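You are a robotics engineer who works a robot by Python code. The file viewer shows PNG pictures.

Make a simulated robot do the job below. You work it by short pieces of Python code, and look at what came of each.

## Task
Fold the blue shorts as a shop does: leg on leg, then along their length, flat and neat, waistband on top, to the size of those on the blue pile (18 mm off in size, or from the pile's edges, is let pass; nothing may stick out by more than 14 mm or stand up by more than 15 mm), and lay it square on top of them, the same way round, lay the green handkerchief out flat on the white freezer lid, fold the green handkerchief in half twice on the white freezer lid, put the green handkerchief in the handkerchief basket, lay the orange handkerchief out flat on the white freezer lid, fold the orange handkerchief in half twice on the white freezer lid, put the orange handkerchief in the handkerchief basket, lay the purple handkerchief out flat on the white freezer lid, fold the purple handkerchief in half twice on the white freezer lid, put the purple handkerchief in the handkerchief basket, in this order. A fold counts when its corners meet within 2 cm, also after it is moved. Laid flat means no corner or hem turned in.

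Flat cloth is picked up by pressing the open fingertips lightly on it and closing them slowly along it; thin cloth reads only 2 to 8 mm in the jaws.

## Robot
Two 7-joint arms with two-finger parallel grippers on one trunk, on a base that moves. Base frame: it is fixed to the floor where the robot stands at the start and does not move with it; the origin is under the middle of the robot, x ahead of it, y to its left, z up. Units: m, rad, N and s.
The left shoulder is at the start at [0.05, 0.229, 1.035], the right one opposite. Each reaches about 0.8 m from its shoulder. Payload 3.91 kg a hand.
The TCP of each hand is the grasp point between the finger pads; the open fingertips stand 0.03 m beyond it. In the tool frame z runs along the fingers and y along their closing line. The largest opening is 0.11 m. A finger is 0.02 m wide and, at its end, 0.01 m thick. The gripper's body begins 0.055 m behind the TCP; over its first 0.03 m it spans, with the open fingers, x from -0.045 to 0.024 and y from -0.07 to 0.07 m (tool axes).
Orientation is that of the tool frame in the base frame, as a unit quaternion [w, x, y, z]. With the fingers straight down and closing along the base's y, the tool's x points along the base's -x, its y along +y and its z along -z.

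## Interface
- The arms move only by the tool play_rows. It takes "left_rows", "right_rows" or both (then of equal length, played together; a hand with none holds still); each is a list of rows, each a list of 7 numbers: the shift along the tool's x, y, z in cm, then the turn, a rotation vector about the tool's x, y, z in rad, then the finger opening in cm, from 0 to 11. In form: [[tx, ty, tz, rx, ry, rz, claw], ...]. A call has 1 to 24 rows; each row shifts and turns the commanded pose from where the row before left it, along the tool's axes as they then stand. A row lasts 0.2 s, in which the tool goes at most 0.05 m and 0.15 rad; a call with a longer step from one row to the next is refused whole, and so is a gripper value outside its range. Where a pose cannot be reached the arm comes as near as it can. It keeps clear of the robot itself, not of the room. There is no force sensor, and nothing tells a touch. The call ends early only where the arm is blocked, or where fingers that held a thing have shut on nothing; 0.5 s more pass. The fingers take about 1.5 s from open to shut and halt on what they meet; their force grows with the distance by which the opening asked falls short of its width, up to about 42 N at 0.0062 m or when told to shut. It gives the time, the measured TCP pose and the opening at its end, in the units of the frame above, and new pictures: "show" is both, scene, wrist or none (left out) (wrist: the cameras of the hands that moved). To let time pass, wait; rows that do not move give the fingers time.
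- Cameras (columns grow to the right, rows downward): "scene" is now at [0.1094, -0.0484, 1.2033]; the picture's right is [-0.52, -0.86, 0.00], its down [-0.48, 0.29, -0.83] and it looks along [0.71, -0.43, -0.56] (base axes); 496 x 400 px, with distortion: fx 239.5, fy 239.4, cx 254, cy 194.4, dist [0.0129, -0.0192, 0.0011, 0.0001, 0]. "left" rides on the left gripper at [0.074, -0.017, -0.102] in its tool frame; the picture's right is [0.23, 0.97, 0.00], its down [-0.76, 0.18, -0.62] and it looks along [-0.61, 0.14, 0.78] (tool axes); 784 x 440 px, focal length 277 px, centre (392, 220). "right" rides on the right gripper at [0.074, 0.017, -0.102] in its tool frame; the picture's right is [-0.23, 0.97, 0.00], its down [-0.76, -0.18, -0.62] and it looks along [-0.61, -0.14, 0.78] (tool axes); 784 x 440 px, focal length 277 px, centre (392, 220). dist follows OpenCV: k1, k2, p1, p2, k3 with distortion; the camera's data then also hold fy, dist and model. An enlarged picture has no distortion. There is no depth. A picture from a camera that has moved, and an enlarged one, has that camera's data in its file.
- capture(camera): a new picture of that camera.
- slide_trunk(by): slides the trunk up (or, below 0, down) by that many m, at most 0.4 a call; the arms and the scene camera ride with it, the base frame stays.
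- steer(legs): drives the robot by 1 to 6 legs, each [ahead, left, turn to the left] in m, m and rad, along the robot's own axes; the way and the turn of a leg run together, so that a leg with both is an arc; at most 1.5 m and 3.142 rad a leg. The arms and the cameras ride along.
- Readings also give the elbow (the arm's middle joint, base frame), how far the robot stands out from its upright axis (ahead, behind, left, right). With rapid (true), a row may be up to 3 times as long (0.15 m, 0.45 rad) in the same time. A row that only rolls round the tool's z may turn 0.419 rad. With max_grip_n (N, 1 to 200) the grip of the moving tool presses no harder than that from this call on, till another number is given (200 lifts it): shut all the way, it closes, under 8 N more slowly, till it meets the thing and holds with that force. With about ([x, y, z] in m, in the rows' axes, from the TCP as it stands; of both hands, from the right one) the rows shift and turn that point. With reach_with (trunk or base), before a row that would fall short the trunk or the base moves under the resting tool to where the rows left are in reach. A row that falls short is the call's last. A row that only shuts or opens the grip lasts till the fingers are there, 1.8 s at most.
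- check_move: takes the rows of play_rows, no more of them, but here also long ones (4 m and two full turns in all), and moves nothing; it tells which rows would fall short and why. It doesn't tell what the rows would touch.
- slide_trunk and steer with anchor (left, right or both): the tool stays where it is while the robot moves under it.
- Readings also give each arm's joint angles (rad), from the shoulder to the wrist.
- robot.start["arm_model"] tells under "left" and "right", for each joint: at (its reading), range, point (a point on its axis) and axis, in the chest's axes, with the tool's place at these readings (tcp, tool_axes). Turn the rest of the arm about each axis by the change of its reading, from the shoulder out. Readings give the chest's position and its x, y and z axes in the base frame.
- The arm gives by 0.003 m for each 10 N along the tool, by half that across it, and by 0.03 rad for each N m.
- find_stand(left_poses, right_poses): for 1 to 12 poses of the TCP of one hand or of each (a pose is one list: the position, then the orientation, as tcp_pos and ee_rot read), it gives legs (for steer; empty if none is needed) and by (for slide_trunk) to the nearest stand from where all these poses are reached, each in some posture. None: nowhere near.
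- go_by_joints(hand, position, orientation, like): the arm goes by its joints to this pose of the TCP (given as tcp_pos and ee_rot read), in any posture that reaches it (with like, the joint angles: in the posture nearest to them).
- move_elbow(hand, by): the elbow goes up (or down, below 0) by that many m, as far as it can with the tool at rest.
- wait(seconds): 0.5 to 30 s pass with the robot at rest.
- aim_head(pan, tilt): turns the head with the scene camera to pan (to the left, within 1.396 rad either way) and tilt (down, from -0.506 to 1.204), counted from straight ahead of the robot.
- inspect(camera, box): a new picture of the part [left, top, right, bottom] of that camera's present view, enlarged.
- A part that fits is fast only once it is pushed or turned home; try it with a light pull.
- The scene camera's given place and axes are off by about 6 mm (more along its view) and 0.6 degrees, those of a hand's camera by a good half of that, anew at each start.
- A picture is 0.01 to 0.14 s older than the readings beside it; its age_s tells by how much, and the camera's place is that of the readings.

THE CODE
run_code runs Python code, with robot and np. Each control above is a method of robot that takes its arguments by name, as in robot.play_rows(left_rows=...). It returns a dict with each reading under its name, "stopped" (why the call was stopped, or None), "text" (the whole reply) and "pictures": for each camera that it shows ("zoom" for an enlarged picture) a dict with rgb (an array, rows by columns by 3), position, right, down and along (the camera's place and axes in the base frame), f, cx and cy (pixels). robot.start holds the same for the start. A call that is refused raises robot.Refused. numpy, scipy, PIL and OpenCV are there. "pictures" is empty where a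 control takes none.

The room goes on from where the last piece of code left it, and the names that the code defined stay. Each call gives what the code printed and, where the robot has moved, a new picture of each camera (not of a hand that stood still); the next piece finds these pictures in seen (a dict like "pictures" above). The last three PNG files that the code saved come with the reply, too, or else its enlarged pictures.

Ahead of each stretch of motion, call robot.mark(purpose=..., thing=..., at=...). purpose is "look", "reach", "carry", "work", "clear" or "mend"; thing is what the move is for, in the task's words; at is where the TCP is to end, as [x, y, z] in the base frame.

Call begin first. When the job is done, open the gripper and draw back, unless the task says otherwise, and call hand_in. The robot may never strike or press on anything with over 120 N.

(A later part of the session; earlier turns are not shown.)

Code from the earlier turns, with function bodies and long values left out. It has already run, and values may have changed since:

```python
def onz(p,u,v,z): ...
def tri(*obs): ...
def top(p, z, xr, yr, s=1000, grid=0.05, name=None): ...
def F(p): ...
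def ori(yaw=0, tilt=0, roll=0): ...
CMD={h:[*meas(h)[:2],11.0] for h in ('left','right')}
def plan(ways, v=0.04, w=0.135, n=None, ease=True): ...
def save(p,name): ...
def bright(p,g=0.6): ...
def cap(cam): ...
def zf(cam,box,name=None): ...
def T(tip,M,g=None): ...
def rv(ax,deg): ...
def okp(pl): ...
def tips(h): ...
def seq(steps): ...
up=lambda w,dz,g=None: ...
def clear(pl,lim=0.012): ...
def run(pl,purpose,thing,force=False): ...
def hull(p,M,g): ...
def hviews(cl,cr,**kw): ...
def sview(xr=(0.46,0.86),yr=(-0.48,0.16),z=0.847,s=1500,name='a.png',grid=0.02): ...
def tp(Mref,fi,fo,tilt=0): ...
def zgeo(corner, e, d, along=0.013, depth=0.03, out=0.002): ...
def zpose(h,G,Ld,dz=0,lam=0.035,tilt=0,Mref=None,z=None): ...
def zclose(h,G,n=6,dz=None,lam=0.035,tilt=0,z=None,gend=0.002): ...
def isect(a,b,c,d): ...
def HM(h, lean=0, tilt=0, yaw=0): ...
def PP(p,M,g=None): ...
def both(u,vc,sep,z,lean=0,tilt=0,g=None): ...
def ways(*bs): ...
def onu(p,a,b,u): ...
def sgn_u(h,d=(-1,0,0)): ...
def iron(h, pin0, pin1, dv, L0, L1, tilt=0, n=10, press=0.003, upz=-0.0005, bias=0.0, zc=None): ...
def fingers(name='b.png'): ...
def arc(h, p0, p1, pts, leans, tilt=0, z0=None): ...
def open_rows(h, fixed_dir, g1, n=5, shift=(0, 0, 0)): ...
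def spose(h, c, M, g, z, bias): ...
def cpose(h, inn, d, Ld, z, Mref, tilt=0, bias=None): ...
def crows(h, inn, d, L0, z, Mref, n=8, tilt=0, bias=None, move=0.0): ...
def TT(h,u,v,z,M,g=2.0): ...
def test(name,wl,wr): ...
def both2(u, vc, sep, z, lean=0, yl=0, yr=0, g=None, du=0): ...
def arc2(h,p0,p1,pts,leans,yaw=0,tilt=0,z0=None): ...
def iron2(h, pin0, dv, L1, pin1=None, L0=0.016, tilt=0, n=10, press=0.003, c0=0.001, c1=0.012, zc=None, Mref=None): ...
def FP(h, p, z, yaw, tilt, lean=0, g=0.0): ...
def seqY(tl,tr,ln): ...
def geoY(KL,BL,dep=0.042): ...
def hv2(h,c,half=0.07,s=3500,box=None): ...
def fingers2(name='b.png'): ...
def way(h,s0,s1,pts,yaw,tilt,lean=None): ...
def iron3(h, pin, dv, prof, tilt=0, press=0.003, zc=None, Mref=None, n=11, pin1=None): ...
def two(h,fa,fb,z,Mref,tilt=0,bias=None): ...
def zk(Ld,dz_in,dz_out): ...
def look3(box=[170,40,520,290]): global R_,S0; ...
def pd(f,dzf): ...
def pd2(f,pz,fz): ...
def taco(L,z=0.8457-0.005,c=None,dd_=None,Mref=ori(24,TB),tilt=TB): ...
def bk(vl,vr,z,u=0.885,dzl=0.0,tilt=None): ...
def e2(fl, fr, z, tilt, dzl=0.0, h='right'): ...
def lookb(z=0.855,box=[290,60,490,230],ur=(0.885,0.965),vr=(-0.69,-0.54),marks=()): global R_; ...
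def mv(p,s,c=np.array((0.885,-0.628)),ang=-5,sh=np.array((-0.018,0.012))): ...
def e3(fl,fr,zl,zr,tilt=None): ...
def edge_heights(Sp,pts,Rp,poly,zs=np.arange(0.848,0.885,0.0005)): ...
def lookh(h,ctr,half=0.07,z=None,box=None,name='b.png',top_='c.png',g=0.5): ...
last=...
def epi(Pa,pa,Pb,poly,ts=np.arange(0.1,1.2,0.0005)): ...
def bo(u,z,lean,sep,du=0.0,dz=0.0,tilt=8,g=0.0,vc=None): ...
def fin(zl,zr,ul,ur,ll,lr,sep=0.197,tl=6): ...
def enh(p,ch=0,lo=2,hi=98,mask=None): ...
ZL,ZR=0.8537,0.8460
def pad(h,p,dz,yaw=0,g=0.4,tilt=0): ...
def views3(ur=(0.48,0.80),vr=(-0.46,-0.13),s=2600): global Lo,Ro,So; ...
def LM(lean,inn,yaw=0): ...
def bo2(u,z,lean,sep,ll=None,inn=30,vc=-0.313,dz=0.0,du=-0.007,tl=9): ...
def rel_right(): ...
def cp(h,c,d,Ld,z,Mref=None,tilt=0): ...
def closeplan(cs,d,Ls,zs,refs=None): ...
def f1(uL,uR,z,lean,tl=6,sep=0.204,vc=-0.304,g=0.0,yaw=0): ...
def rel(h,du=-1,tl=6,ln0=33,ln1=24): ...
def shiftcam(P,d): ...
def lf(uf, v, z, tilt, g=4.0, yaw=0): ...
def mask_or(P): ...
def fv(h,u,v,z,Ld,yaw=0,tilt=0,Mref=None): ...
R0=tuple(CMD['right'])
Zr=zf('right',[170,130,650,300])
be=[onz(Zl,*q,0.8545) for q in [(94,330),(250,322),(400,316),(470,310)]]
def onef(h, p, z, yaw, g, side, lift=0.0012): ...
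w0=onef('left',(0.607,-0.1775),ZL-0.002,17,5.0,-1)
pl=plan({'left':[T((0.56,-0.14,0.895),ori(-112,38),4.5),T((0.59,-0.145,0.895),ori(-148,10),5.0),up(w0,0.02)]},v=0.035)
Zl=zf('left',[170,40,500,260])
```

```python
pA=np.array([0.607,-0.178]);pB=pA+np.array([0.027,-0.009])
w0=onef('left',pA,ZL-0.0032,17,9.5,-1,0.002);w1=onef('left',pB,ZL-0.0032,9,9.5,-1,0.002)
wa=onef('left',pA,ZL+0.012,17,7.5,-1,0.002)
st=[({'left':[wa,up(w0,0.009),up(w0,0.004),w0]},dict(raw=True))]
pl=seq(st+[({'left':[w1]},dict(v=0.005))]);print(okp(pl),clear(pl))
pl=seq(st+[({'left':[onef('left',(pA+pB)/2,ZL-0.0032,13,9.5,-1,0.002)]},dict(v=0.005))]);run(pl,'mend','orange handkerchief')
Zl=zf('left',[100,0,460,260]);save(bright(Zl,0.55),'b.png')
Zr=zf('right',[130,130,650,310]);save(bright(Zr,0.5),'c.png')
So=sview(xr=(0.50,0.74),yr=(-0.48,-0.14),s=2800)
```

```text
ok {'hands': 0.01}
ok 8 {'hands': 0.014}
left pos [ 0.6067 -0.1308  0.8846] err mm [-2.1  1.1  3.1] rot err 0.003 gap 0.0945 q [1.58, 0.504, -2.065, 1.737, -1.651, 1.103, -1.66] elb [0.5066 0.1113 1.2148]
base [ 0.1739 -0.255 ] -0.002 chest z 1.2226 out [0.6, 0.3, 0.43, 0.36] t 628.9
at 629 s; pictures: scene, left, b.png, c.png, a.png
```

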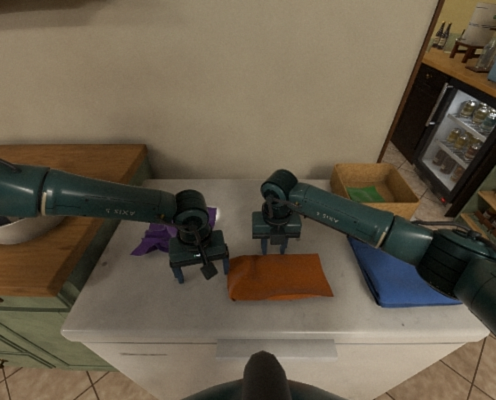

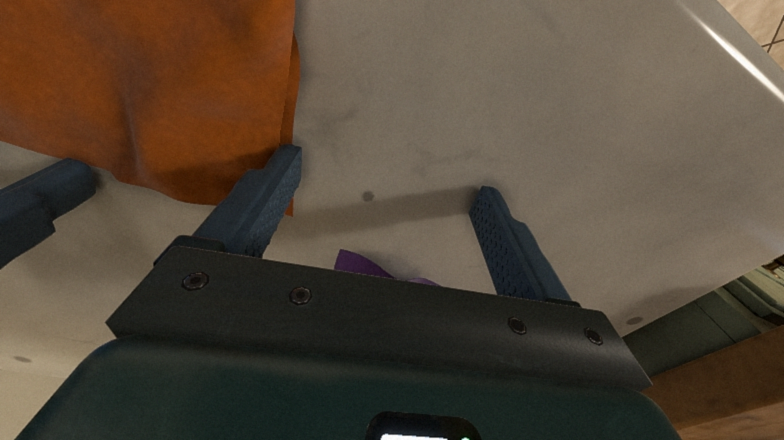

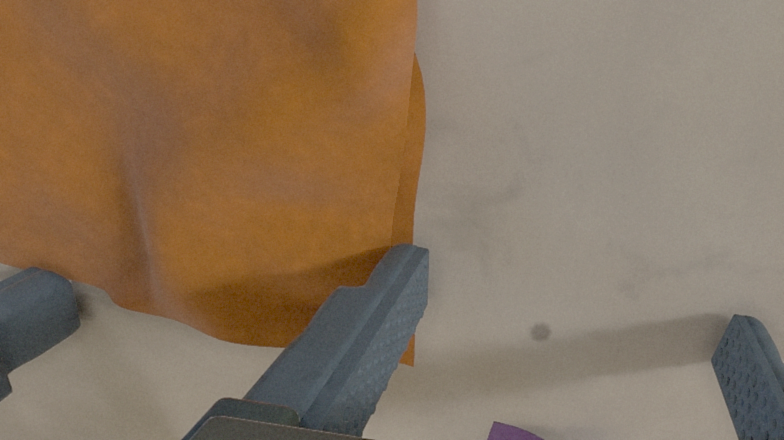

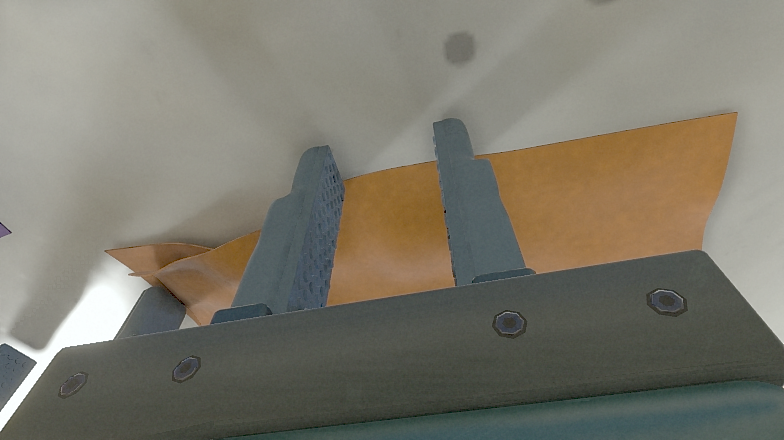

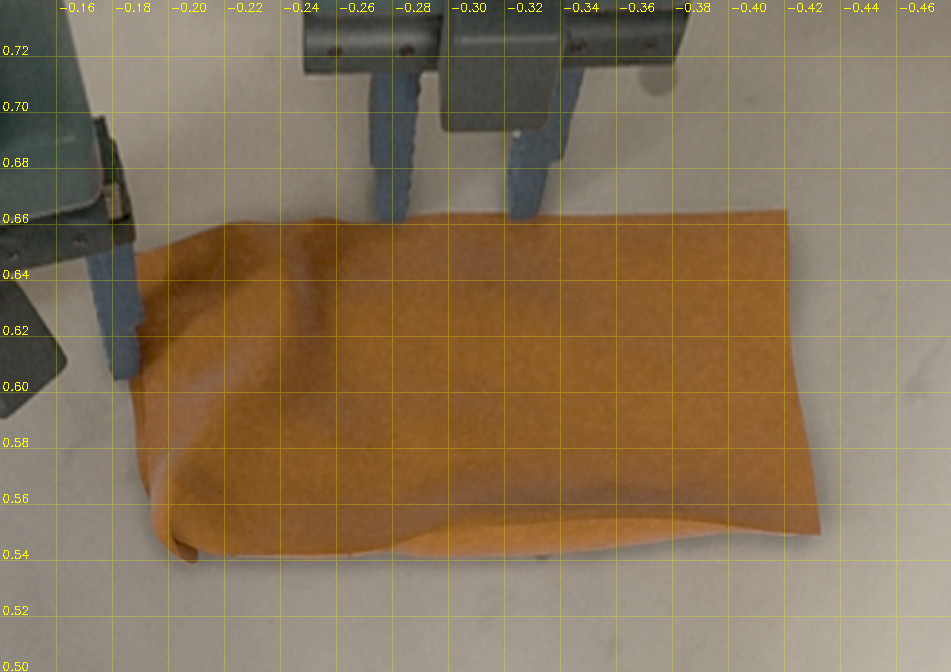

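```python
print('NL',onz(Zl,414,366,0.8545),onz(Zr,104,250,0.846),tri((Zl,414,366),(shiftcam(Zr,[0,0,0.009]),104,250)))
for z in (0.855,0.859,0.863): print('FL',onz(Zr,128,274,z))
Zr2=zf('right',[190,215,320,300]);save(bright(Zr2,0.5),'c.png')
Zs=zf('scene',[215,245,275,305]);save(bright(Zs,0.5),'a.png')
print(tips('left'))
```

```text
NL [ 0.6514 -0.1714  0.8545] [ 0.652  -0.1736  0.846 ] (array([ 0.6513, -0.1718,  0.854 ]), [0.0006, 0.0006])
FL [ 0.6444 -0.1851  0.855 ]
FL [ 0.6478 -0.1895  0.859 ]
FL [ 0.6512 -0.1939  0.863 ]
(array([ 0.6184, -0.1812,  0.8538]), array([ 0.5948, -0.0794,  0.8554]))
at 629 s; pictures: c.png, a.png
```

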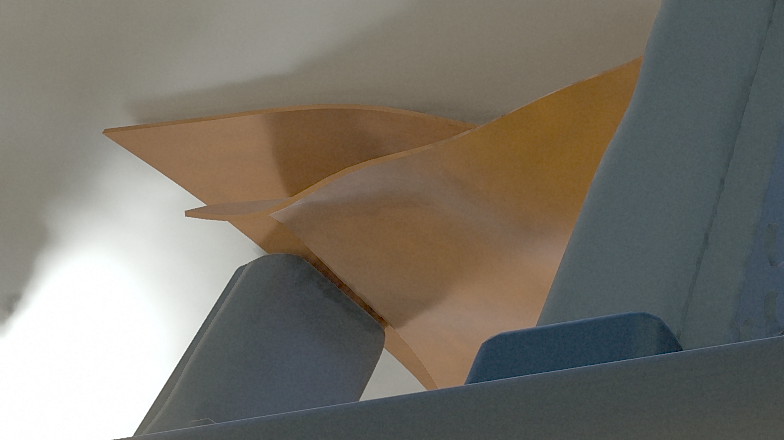

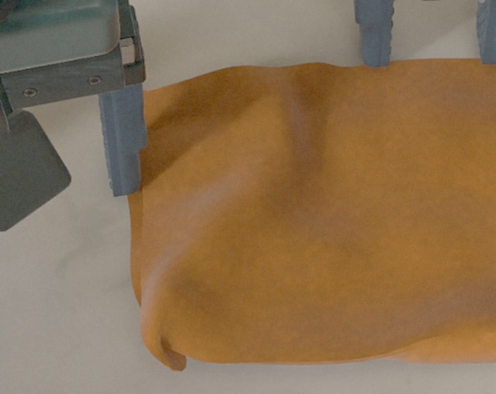

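```python
R0=tuple(CMD['right'])
pl=plan({'right':[(R0[0]+np.array([-0.008,0.0065,0]),rv([0,0,1],3)@R0[1],R0[2])]},v=0.003)
run(pl,'mend','orange handkerchief')
Zl=zf('left',[0,0,400,260]);save(bright(Zl,0.55),'b.png')
Zr=zf('right',[130,130,650,310]);save(bright(Zr,0.5),'c.png')
So=sview(xr=(0.50,0.74),yr=(-0.48,-0.14),s=2800)
```

```text
ok 4 {'hands': 0.011}
right pos [ 0.6642 -0.2947  0.8748] err mm [ 0.4 -0.9  2.6] rot err 0.012 gap 0.0354 q [1.042, 0.258, -1.295, 1.351, -2.1, 1.566, 0.925] elb [ 0.49   -0.5417  1.0739]
base [ 0.1739 -0.255 ] -0.002 chest z 1.2226 out [0.59, 0.3, 0.43, 0.36] t 630.2
at 630 s; pictures: scene, right, b.png, c.png, a.png
```

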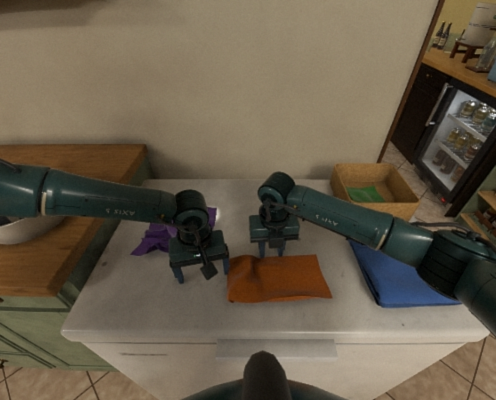

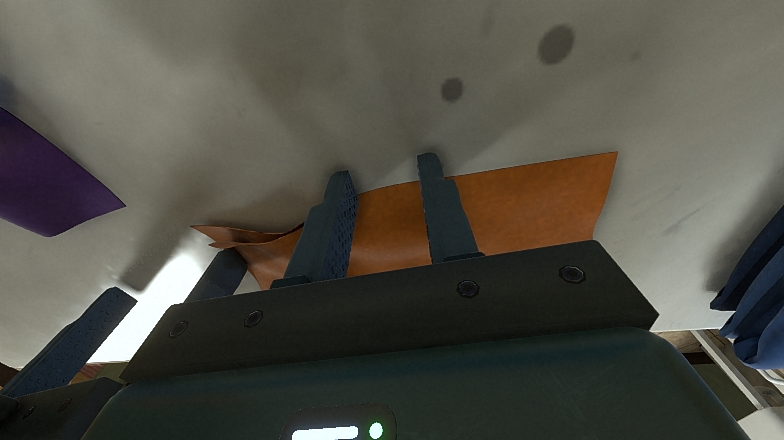

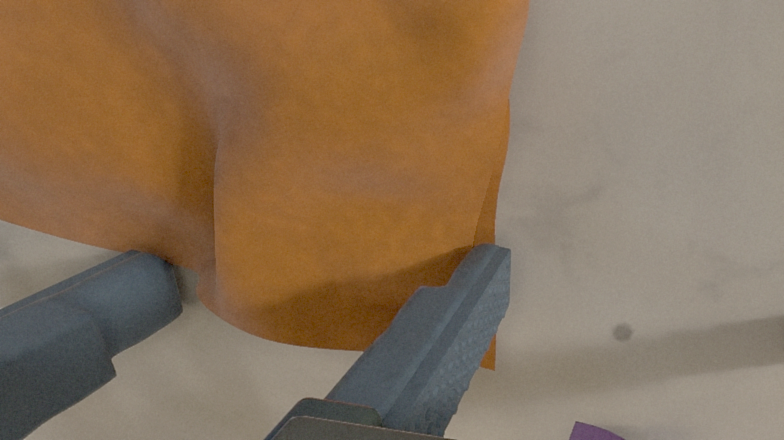

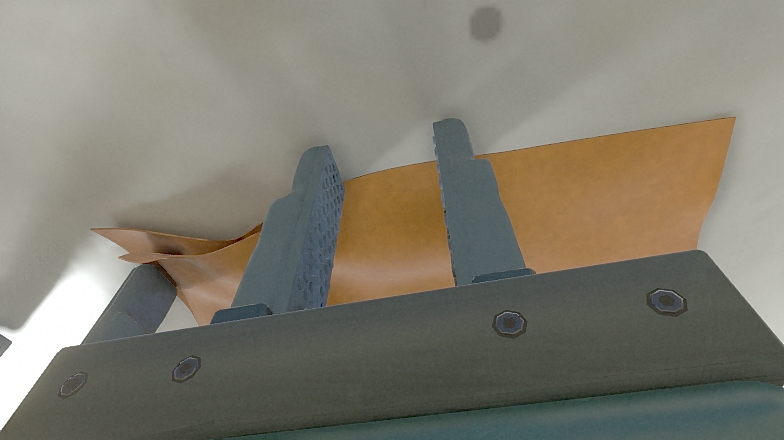

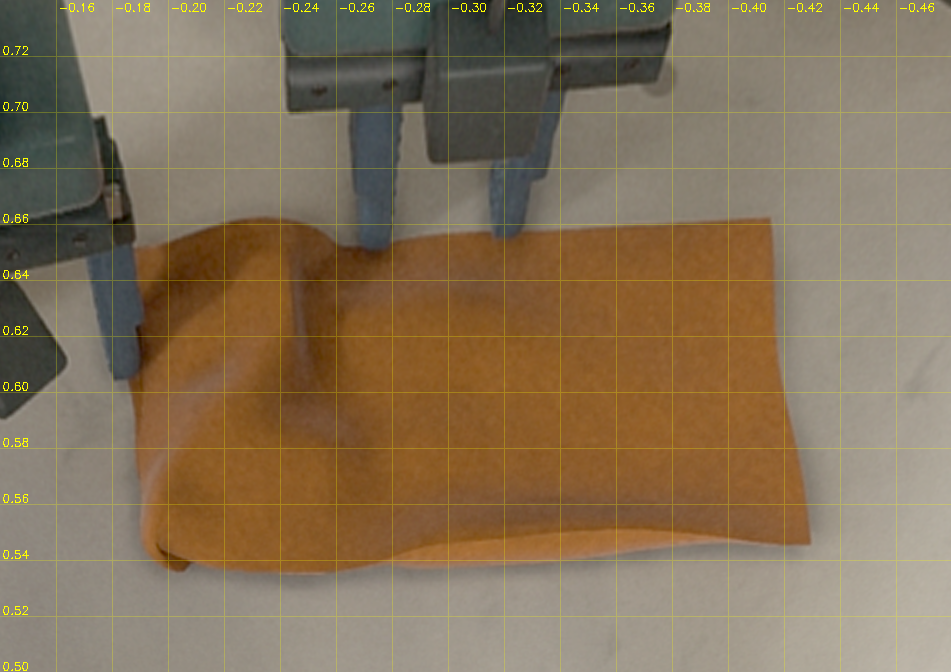

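```python
L0=tuple(CMD['left']);R0=tuple(CMD['right'])
pinR=(0.566,-0.403)
st=[({'left':[up(L0,0.004),up(L0,0.012)]},dict(raw=True)),
    ({'left':[up(L0,0.03,7.0),T((0.622,-0.155,0.895),ori(-125,10),4.0),T((0.635,-0.165,0.893),HM('left',-5,22,8),2.8)],
      'right':[up(R0,0.025),T((0.61,-0.37,0.89),ori(45,0),1.5),pad('right',pinR,0.018,0)]},dict(v=0.035))]
pl=seq(st);run(pl,'mend','orange handkerchief')
Zl=zf('left',[280,40,520,230]);save(bright(Zl,0.55),'b.png')
So=sview(xr=(0.50,0.74),yr=(-0.48,-0.14),s=2800)
Zs=zf('scene',[205,240,275,310]);save(bright(Zs,0.5),'c.png')
```

```text
ok 15 {'hands': 0.011}
right pos [ 0.566  -0.4035  0.8945] err mm [ 0.  -0.5  0.5] rot err 0.006 gap 0.0046 q [1.072, 0.738, -1.44, 1.948, -1.991, 1.51, -0.382] elb [ 0.4376 -0.674   1.1111]
left pos [ 0.6356 -0.1609  0.9251] err mm [-1.7  0.8  1. ] rot err 0.002 gap 0.0281 q [1.536, 0.634, -1.918, 1.674, -1.367, 0.895, -0.494] elb [0.4873 0.1458 1.2089]
base [ 0.1739 -0.255 ] -0.002 chest z 1.2248 out [0.52, 0.3, 0.47, 0.48] t 634.2
at 634 s; pictures: scene, right, left, b.png, a.png, c.png
```

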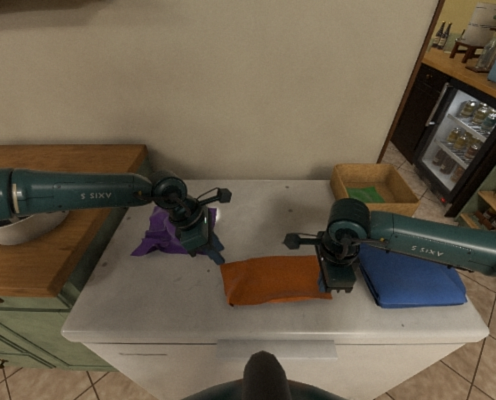

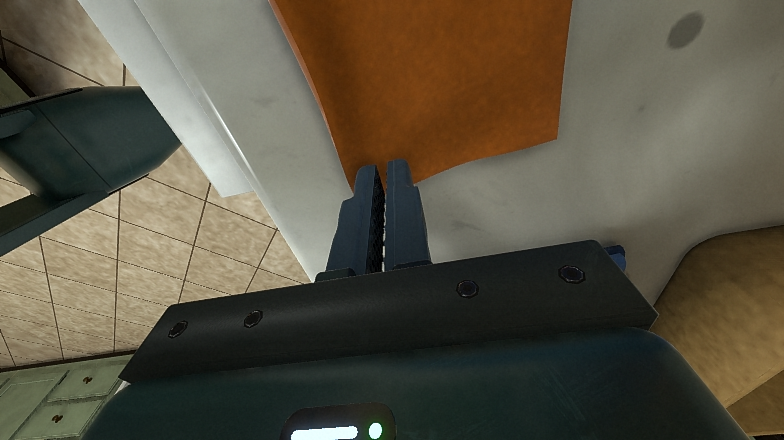

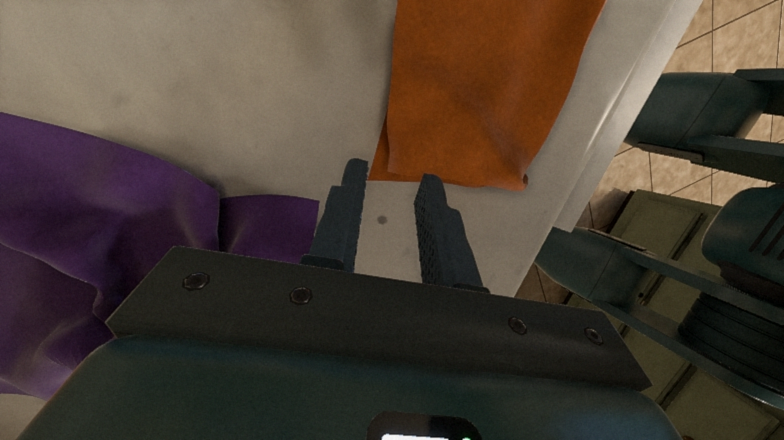

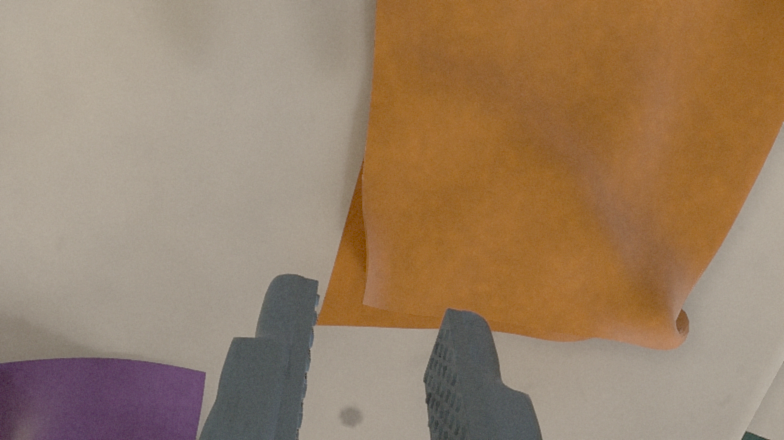

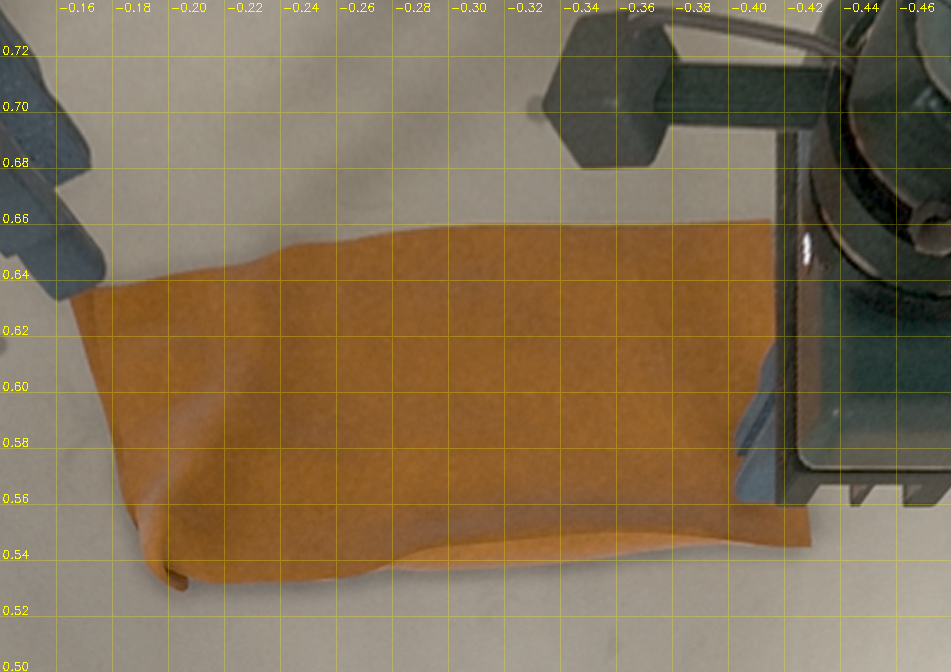

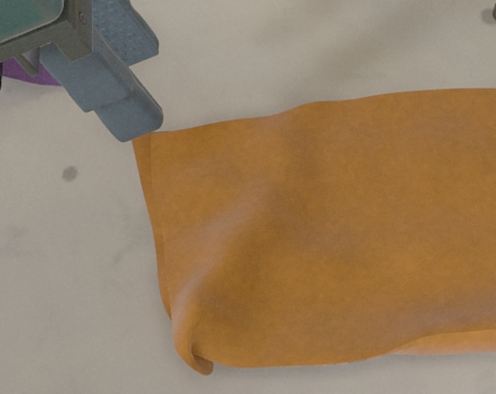

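```python
print(Zl['position'])
print('NL',onz(Zl,316,325,0.8545))
for z in (0.86,0.865,0.869): print('FL',onz(Zl,363,305,z))
print('E',onz(Zl,688,325,0.857),onz(Zl,672,350,0.862))
Zr=zf('right',[490,80,600,180]);save(bright(Zr,0.5),'c.png')
Pr=cap('right');print('FR',onz(Pr,557,139,0.848),Pr['position'])
Zl2=zf('left',[355,120,430,195]);save(bright(Zl2,0.5),'b.png')
```

```text
[ 0.6677 -0.1898  1.0444]
NL [ 0.6413 -0.1632  0.8545]
FL [ 0.631  -0.1738  0.86  ]
FL [ 0.632  -0.1742  0.865 ]
FL [ 0.6328 -0.1746  0.869 ]
E [ 0.5268 -0.2019  0.857 ] [ 0.5318 -0.1927  0.862 ]
FR [ 0.663  -0.4095  0.848 ] [ 0.587  -0.3297  0.9962]
at 634 s; pictures: c.png, b.png
```

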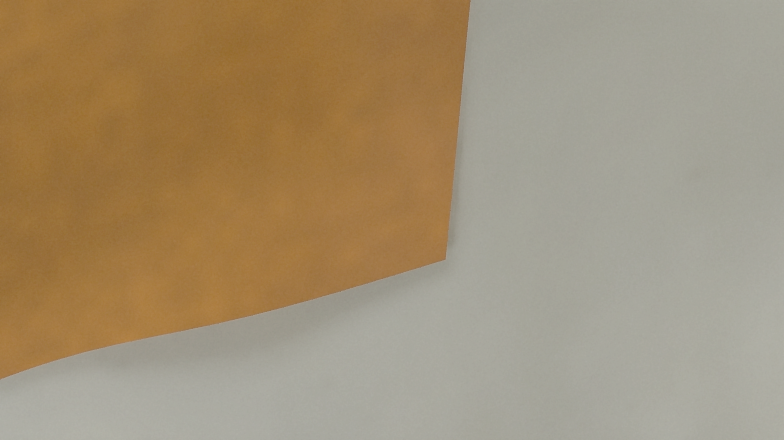

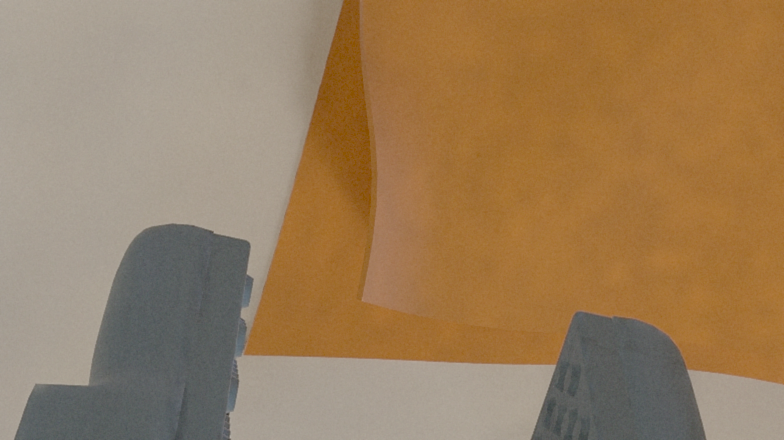

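```python
Zl2=zf('left',[490,150,550,205]);save(bright(Zl2,0.5),'b.png')
Zs2=zf('scene',[218,283,248,311]);save(bright(Zs2,0.5),'a.png')
```

```text
at 634 s; pictures: b.png, a.png
```

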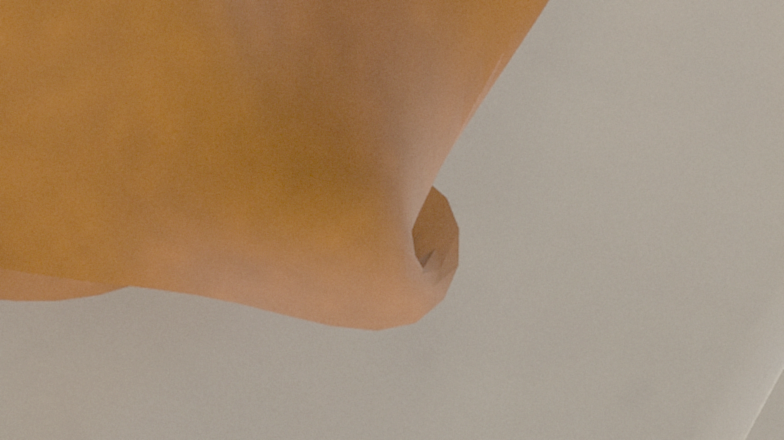

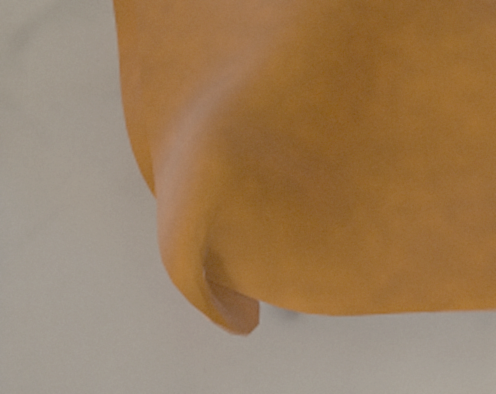

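```python
wS=T((0.520,-0.228,ZL+0.010),ori(180,0),0.4)
st=[({'left':[T((0.59,-0.18,0.897),ori(-125,12),1.5),T((0.535,-0.21,0.888),ori(-168,2),0.4),wS],
      'right':[pad('right',(0.566,-0.403),0.008),pad('right',(0.566,-0.403),0.001),pad('right',(0.566,-0.403),-0.0015)]},dict(v=0.03))]
pl=seq(st);run(pl,'mend','orange handkerchief')
Zl=zf('left',[340,120,500,250]);save(bright(Zl,0.5),'b.png')
Pl=cap('left');save(bright(Pl,0.55),'c.png')
```

```text
ok 14 {'hands': 0.012}
right pos [ 0.5666 -0.4045  0.8761] err mm [ 0.6 -1.5  1.6] rot err 0.005 gap 0.0041 q [1.038, 0.731, -1.447, 1.916, -2.023, 1.484, -0.398] elb [ 0.4349 -0.6723  1.1013]
left pos [ 0.518  -0.2268  0.8949] err mm [-2.   1.2  1.2] rot err 0.004 gap 0.0049 q [1.592, 0.264, -2.056, 1.918, -1.724, 1.119, -1.454] elb [0.5298 0.0412 1.22  ]
base [ 0.1739 -0.255 ] -0.002 chest z 1.2227 out [0.45, 0.3, 0.36, 0.48] t 637.6
at 638 s; pictures: scene, right, left, b.png, c.png
```

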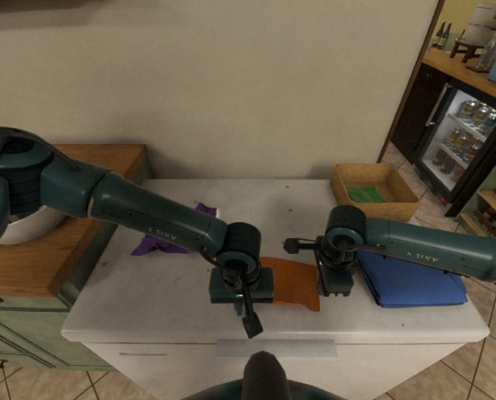

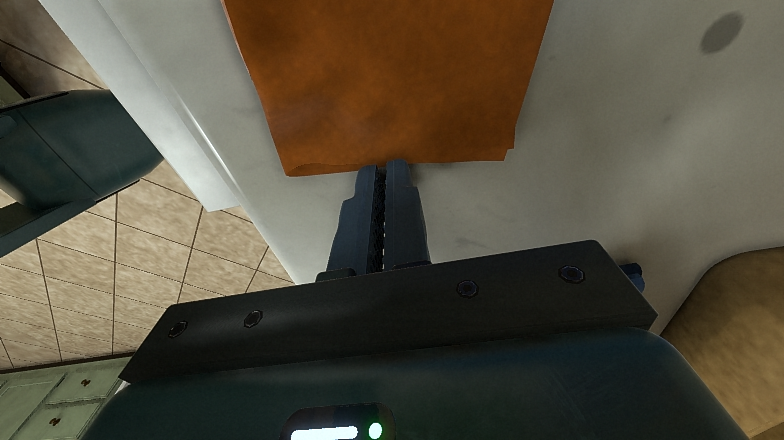

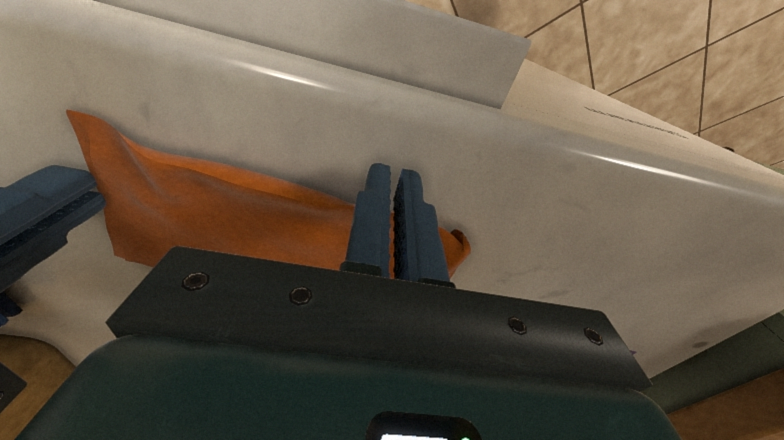

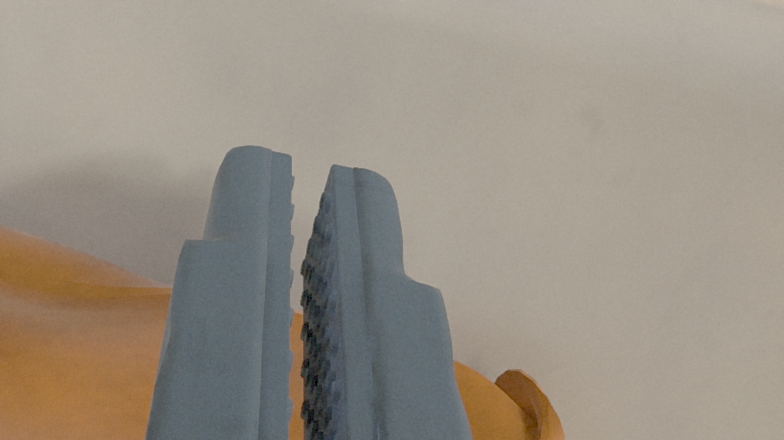

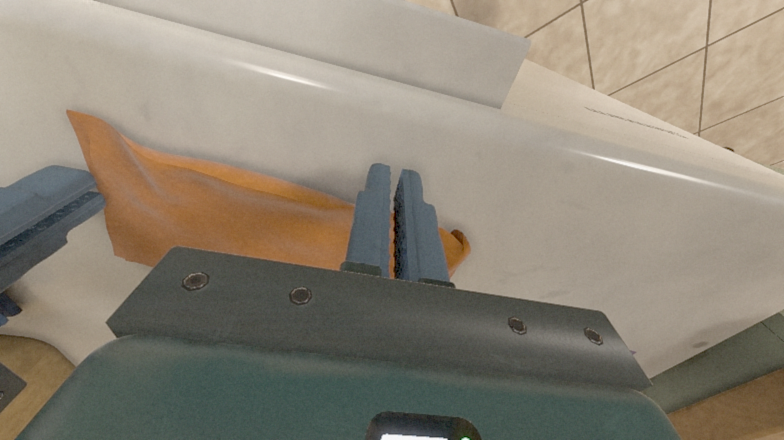

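```python
So=sview(xr=(0.47,0.72),yr=(-0.48,-0.14),s=2800)
Pr=cap('right');Zr=zf('right',[260,90,540,210]);save(bright(Zr,0.5),'c.png')
print('fold right',onz(Pr,287,176,0.848),'FR',onz(Pr,505,160,0.848),'NR',onz(Pr,514,149,0.846),tips('right'))
print('left cam: fold right',onz(Pl,67,110,0.856),'E',onz(Pl,456,229,0.856),onz(Pl,470,245,0.86))
print(last['text'][:1500])
```

```text
fold right [ 0.5169 -0.39    0.848 ] FR [ 0.6296 -0.4063  0.848 ] NR [ 0.6345 -0.4022  0.846 ] (array([ 0.5596, -0.4046,  0.8461]), array([ 0.5737, -0.4045,  0.8461]))
left cam: fold right [ 0.5178 -0.3862  0.856 ] E [ 0.5473 -0.1748  0.856 ] [ 0.5554 -0.1625  0.86  ]
clock: 637.6
left_tcp_pos: [0.4143, -0.3849, 0.8949]
left_ee_rot: [0.0, 0.168, 0.986, 0.002]
left_finger_gap: 0.0049
left_joint angles: [1.592, 0.264, -2.056, 1.918, -1.724, 1.119, -1.454]
left_elbow: [0.5138, -0.1358, 1.22]
right_tcp_pos: [0.4015, -0.5687, 0.8761]
right_ee_rot: [0.001, 0.814, 0.581, 0.0]
right_finger_gap: 0.0041
right_joint angles: [1.038, 0.731, -1.447, 1.916, -2.023, 1.484, -0.398]
right_elbow: [0.1889, -0.7781, 1.1013]
left joints allow a turn about the tool's z of: [1.571, -4.538]
right joints allow a turn about the tool's z of: [3.84, -2.618]
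trunk travel left (down, up): [-0.443, 0.06]
robot x, y, heading: [0.0801, -0.2981, -0.338]
stands out: [0.45, 0.3, 0.36, 0.48]
chest position: [0.083, -0.2943, 1.2227]
chest axes: [[0.943, -0.3329, 0.0002], [0.3329, 0.943, -0.0001], [-0.0001, 0.0001, 1.0]]
head pan, tilt: [-0.002, 0.719]
at 638 s; pictures: a.png, c.png
```

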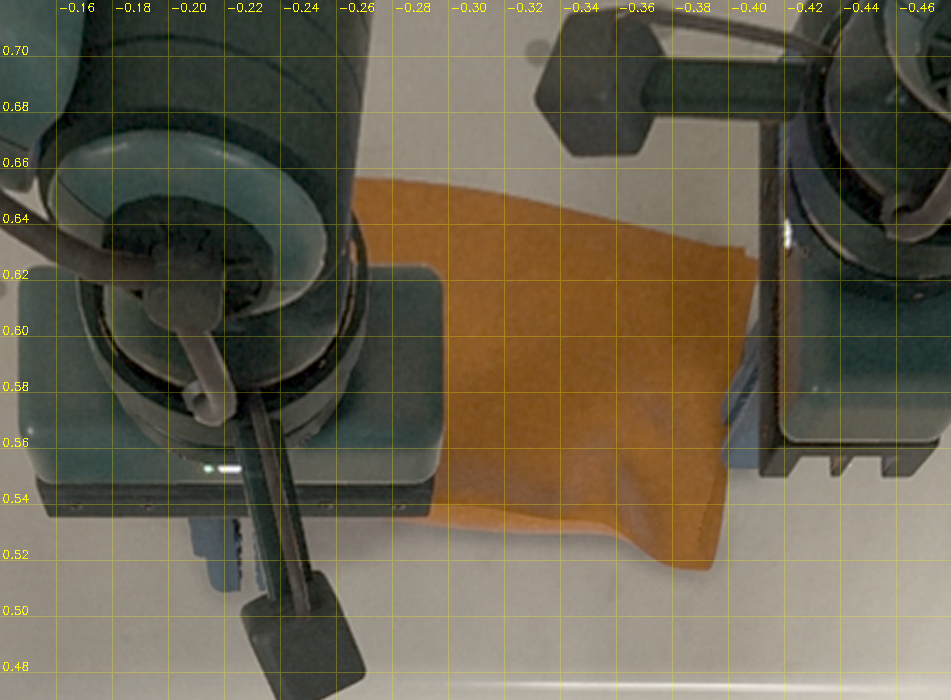

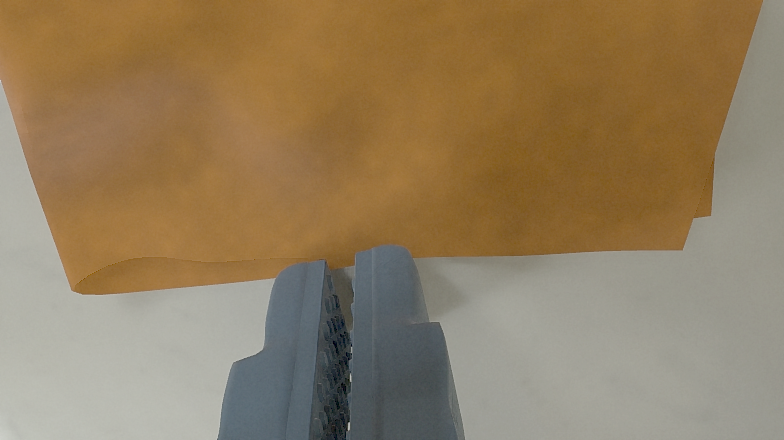

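```python
Zl=zf('left',[400,190,500,290]);save(bright(Zl,0.5),'b.png')
top(bright(Pl,0.55),0.856,(0.50,0.62),(-0.32,-0.13),s=5000,grid=0.01,name='c.png');
for q in [(160,150),(250,170),(340,197),(357,206),(440,226)]: print(q,onz(Pl,*q,0.857))
```

```text
(160, 150) [ 0.5296 -0.3476  0.857 ]
(250, 170) [ 0.5314 -0.3025  0.857 ]
(340, 197) [ 0.5383 -0.2519  0.857 ]
(357, 206) [ 0.5425 -0.2411  0.857 ]
(440, 226) [ 0.5464 -0.1864  0.857 ]
at 638 s; pictures: b.png, c.png
```

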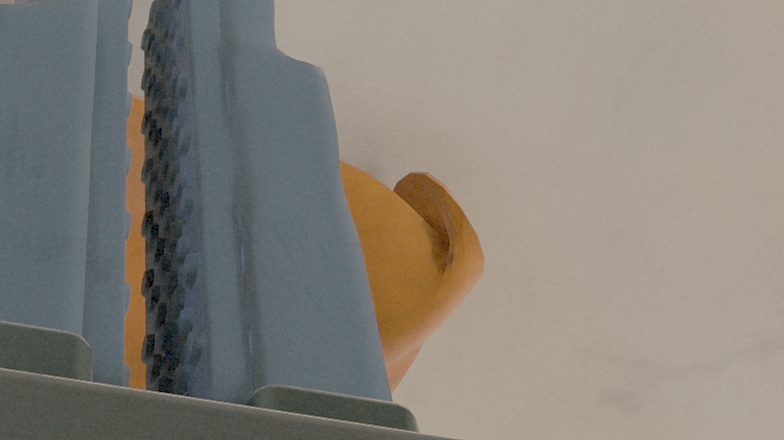

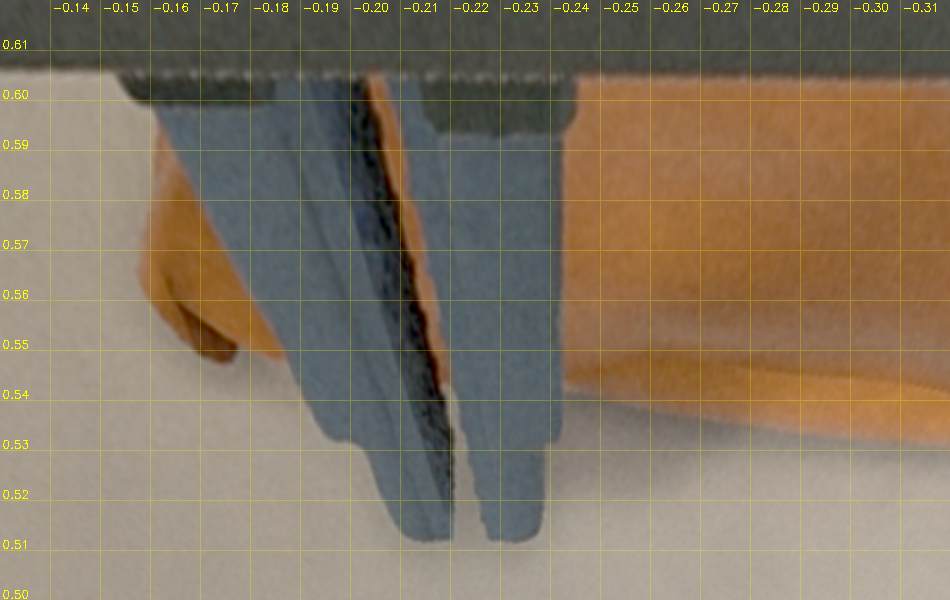

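```python
R0=tuple(CMD['right']);L0=tuple(CMD['left'])
pl=seq([({'right':[up(R0,0.006)]},dict(raw=True)),({'right':[up(R0,0.035),T((0.635,-0.375,0.90),ori(45,0),3.0),T((0.675,-0.30,0.905),ori(-6,-4),5.0)],
        'left':[up(L0,0.02),T((0.522,-0.235,0.90),ori(178,-4),3.0),T((0.53,-0.265,0.905),ori(174,-6),5.0)]},dict(v=0.03))])
run(pl,'reach','orange handkerchief')
So=sview(xr=(0.48,0.72),yr=(-0.44,-0.12),s=2800)
Pl=cap('left');save(bright(Pl,0.55),'b.png');Pr=cap('right');save(bright(Pr,0.55),'c.png')
```

```text
ok 15 {'hands': 0.0}
NOT RUN
at 638 s; pictures: scene, a.png, b.png, c.png
```

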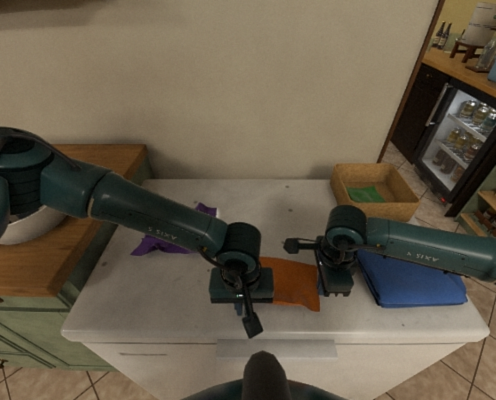

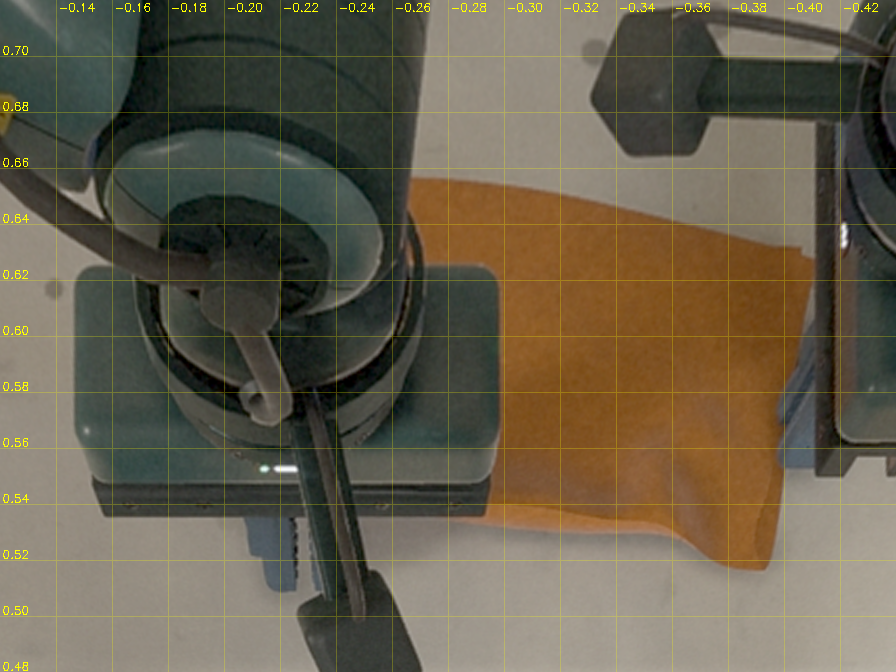

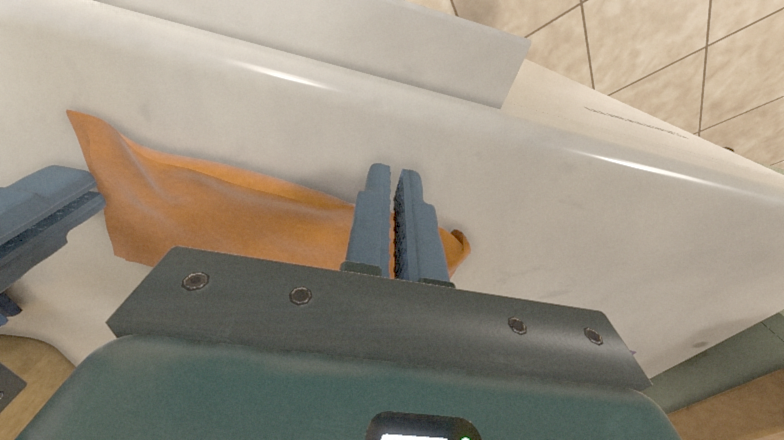

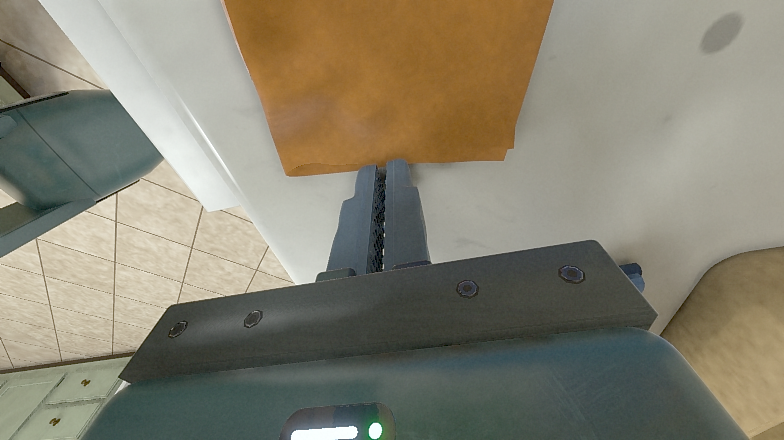

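```python
pl=seq([({'right':[up(R0,0.006)],'left':[up(L0,0.006)]},dict(raw=True)),({'right':[(R0[0]+np.array([0.006,-0.006,0.035]),R0[1],1.0),T((0.645,-0.39,0.90),ori(45,0),3.0),T((0.675,-0.30,0.905),ori(-6,-4),5.0)],
        'left':[(L0[0]+np.array([-0.003,0.008,0.02]),L0[1],1.0),T((0.518,-0.225,0.90),ori(178,-4),3.0),T((0.53,-0.265,0.905),ori(174,-6),5.0)]},dict(v=0.03))])
run(pl,'reach','orange handkerchief')
So=sview(xr=(0.48,0.72),yr=(-0.44,-0.12),s=2800)
Pl=cap('left');save(bright(Pl,0.55),'b.png');Pr=cap('right');save(bright(Pr,0.55),'c.png')
```

```text
ok 15 {'hands': 0.012}
right pos [ 0.6715 -0.3003  0.9364] err mm [ 0.6 -0.7  1. ] rot err 0.003 gap 0.0502 q [1.133, 0.255, -1.229, 1.337, -1.972, 1.705, 1.093] elb [ 0.5032 -0.5402  1.1041]
left pos [ 0.5348 -0.2653  0.9374] err mm [-1.   0.3  1.6] rot err 0.01 gap 0.051 q [1.667, 0.162, -1.997, 1.885, -1.717, 1.166, -1.491] elb [0.5351 0.0087 1.249 ]
base [ 0.1739 -0.255 ] -0.002 chest z 1.2272 out [0.6, 0.3, 0.32, 0.36] t 641.2
at 641 s; pictures: scene, right, left, a.png, b.png, c.png
```

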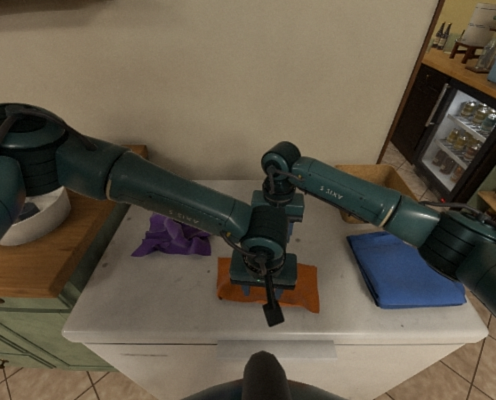

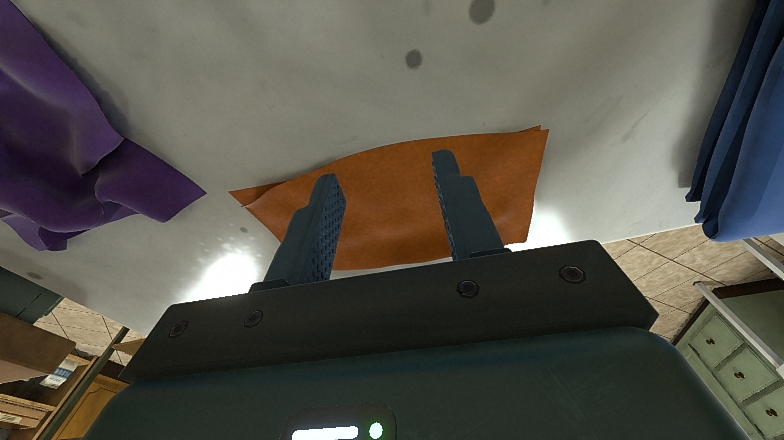

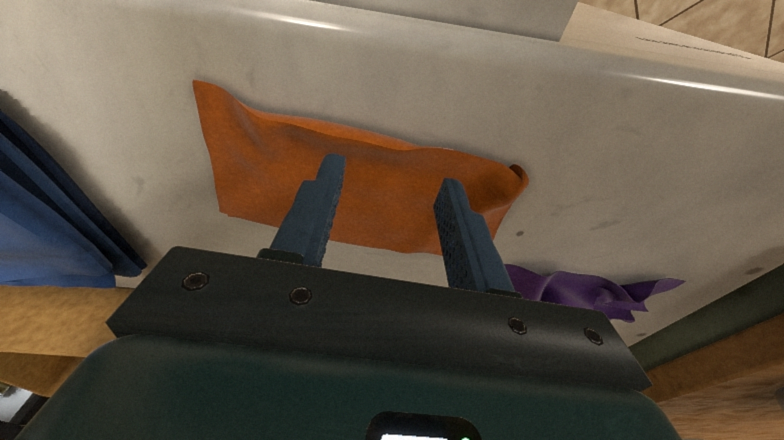

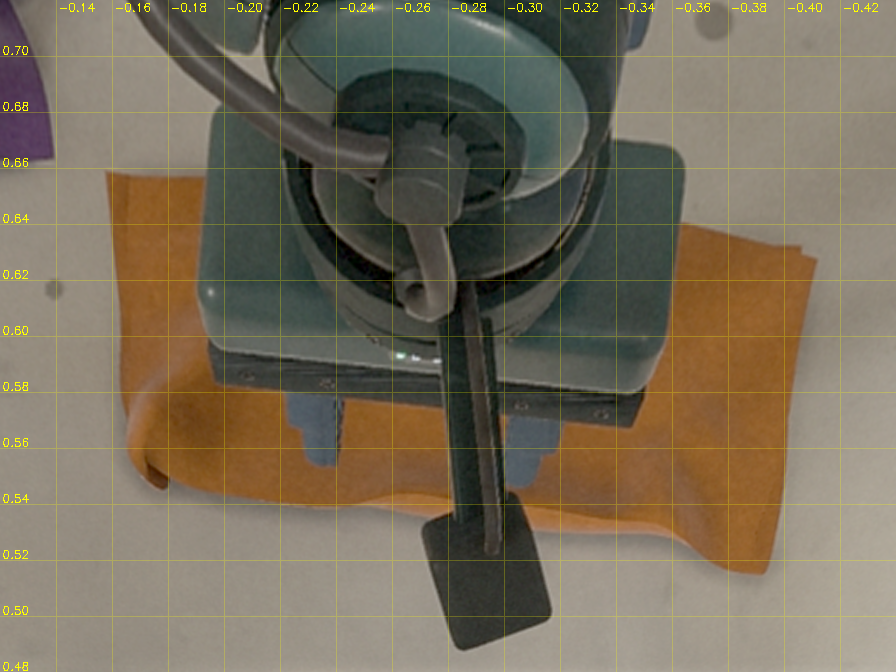

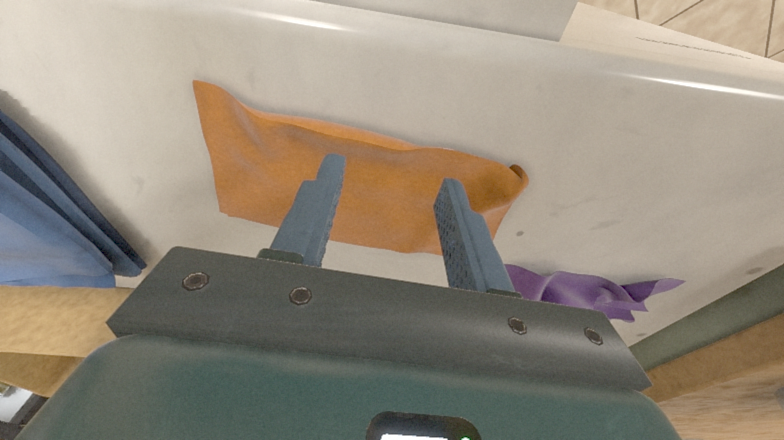

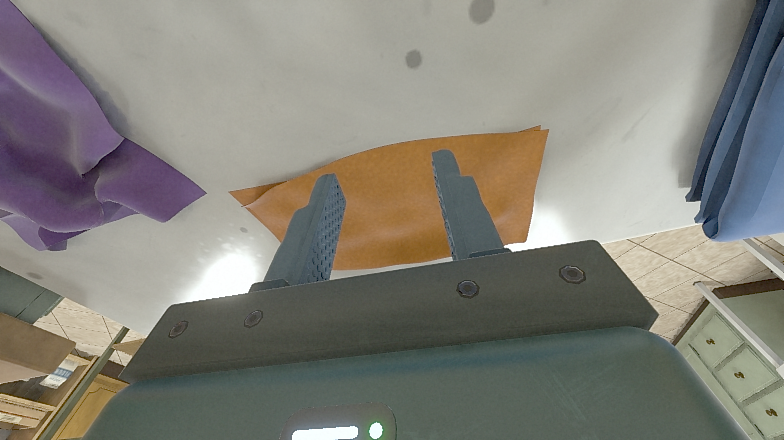

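```python
Zr=zf('right',[215,105,565,285]);save(bright(Zr,0.5),'c.png')
Zl=zf('left',[180,65,545,270]);save(bright(Zl,0.5),'b.png')
print('R: NL',onz(Pr,229,191,0.846),'FL',onz(Pr,241,207,0.857),'FR',onz(Pr,549,129,0.847),'NR',onz(Pr,541,125,0.8455),'foldR',onz(Pr,527,242,0.848))
m=mask_or(Zr)
for x in range(120,720,50):
    y=np.where(m[:,x])[0]
    if len(y): print(x,y.min(),onz(Zr,x,y.min(),0.848))
print('L: foldR',onz(Pl,193,80,0.856),'FR',onz(Pl,219,211,0.856),'E',onz(Pl,516,164,0.857),'leftmost',onz(Pl,529,179,0.863))
for q in [(257,110),(300,118),(350,127),(400,140),(430,147),(470,153),(500,163)]: print(q,onz(Pl,*q,0.858))
```

```text
R: NL [ 0.6633 -0.1595  0.846 ] FL [ 0.6519 -0.1673  0.857 ] FR [ 0.6323 -0.4085  0.847 ] NR [ 0.6364 -0.4037  0.8455] foldR [ 0.5152 -0.3918  0.848 ]
120 197 [ 0.6586 -0.1953  0.848 ]
170 186 [ 0.6567 -0.2147  0.848 ]
220 166 [ 0.6581 -0.2356  0.848 ]
270 143 [ 0.6604 -0.2559  0.848 ]
320 126 [ 0.6606 -0.2743  0.848 ]
370 112 [ 0.6598 -0.2917  0.848 ]
420 102 [ 0.6577 -0.3081  0.848 ]
470 95 [ 0.6547 -0.3239  0.848 ]
520 90 [ 0.651  -0.3393  0.848 ]
570 85 [ 0.6474 -0.3546  0.848 ]
620 82 [ 0.6431 -0.3697  0.848 ]
670 80 [ 0.6385 -0.3847  0.848 ]
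L: foldR [ 0.5164 -0.3852  0.856 ] FR [ 0.6243 -0.403   0.856 ] E [ 0.5465 -0.1737  0.857 ] leftmost [ 0.5539 -0.1625  0.863 ]
(257, 110) [ 0.5291 -0.3505  0.858 ]
(300, 118) [ 0.531  -0.3243  0.858 ]
(350, 127) [ 0.533  -0.2925  0.858 ]
(400, 140) [ 0.538 -0.259  0.858]
(430, 147) [ 0.5405 -0.238   0.858 ]
(470, 153) [ 0.5415 -0.2095  0.858 ]
(500, 163) [ 0.5466 -0.1859  0.858 ]
at 641 s; pictures: c.png, b.png
```

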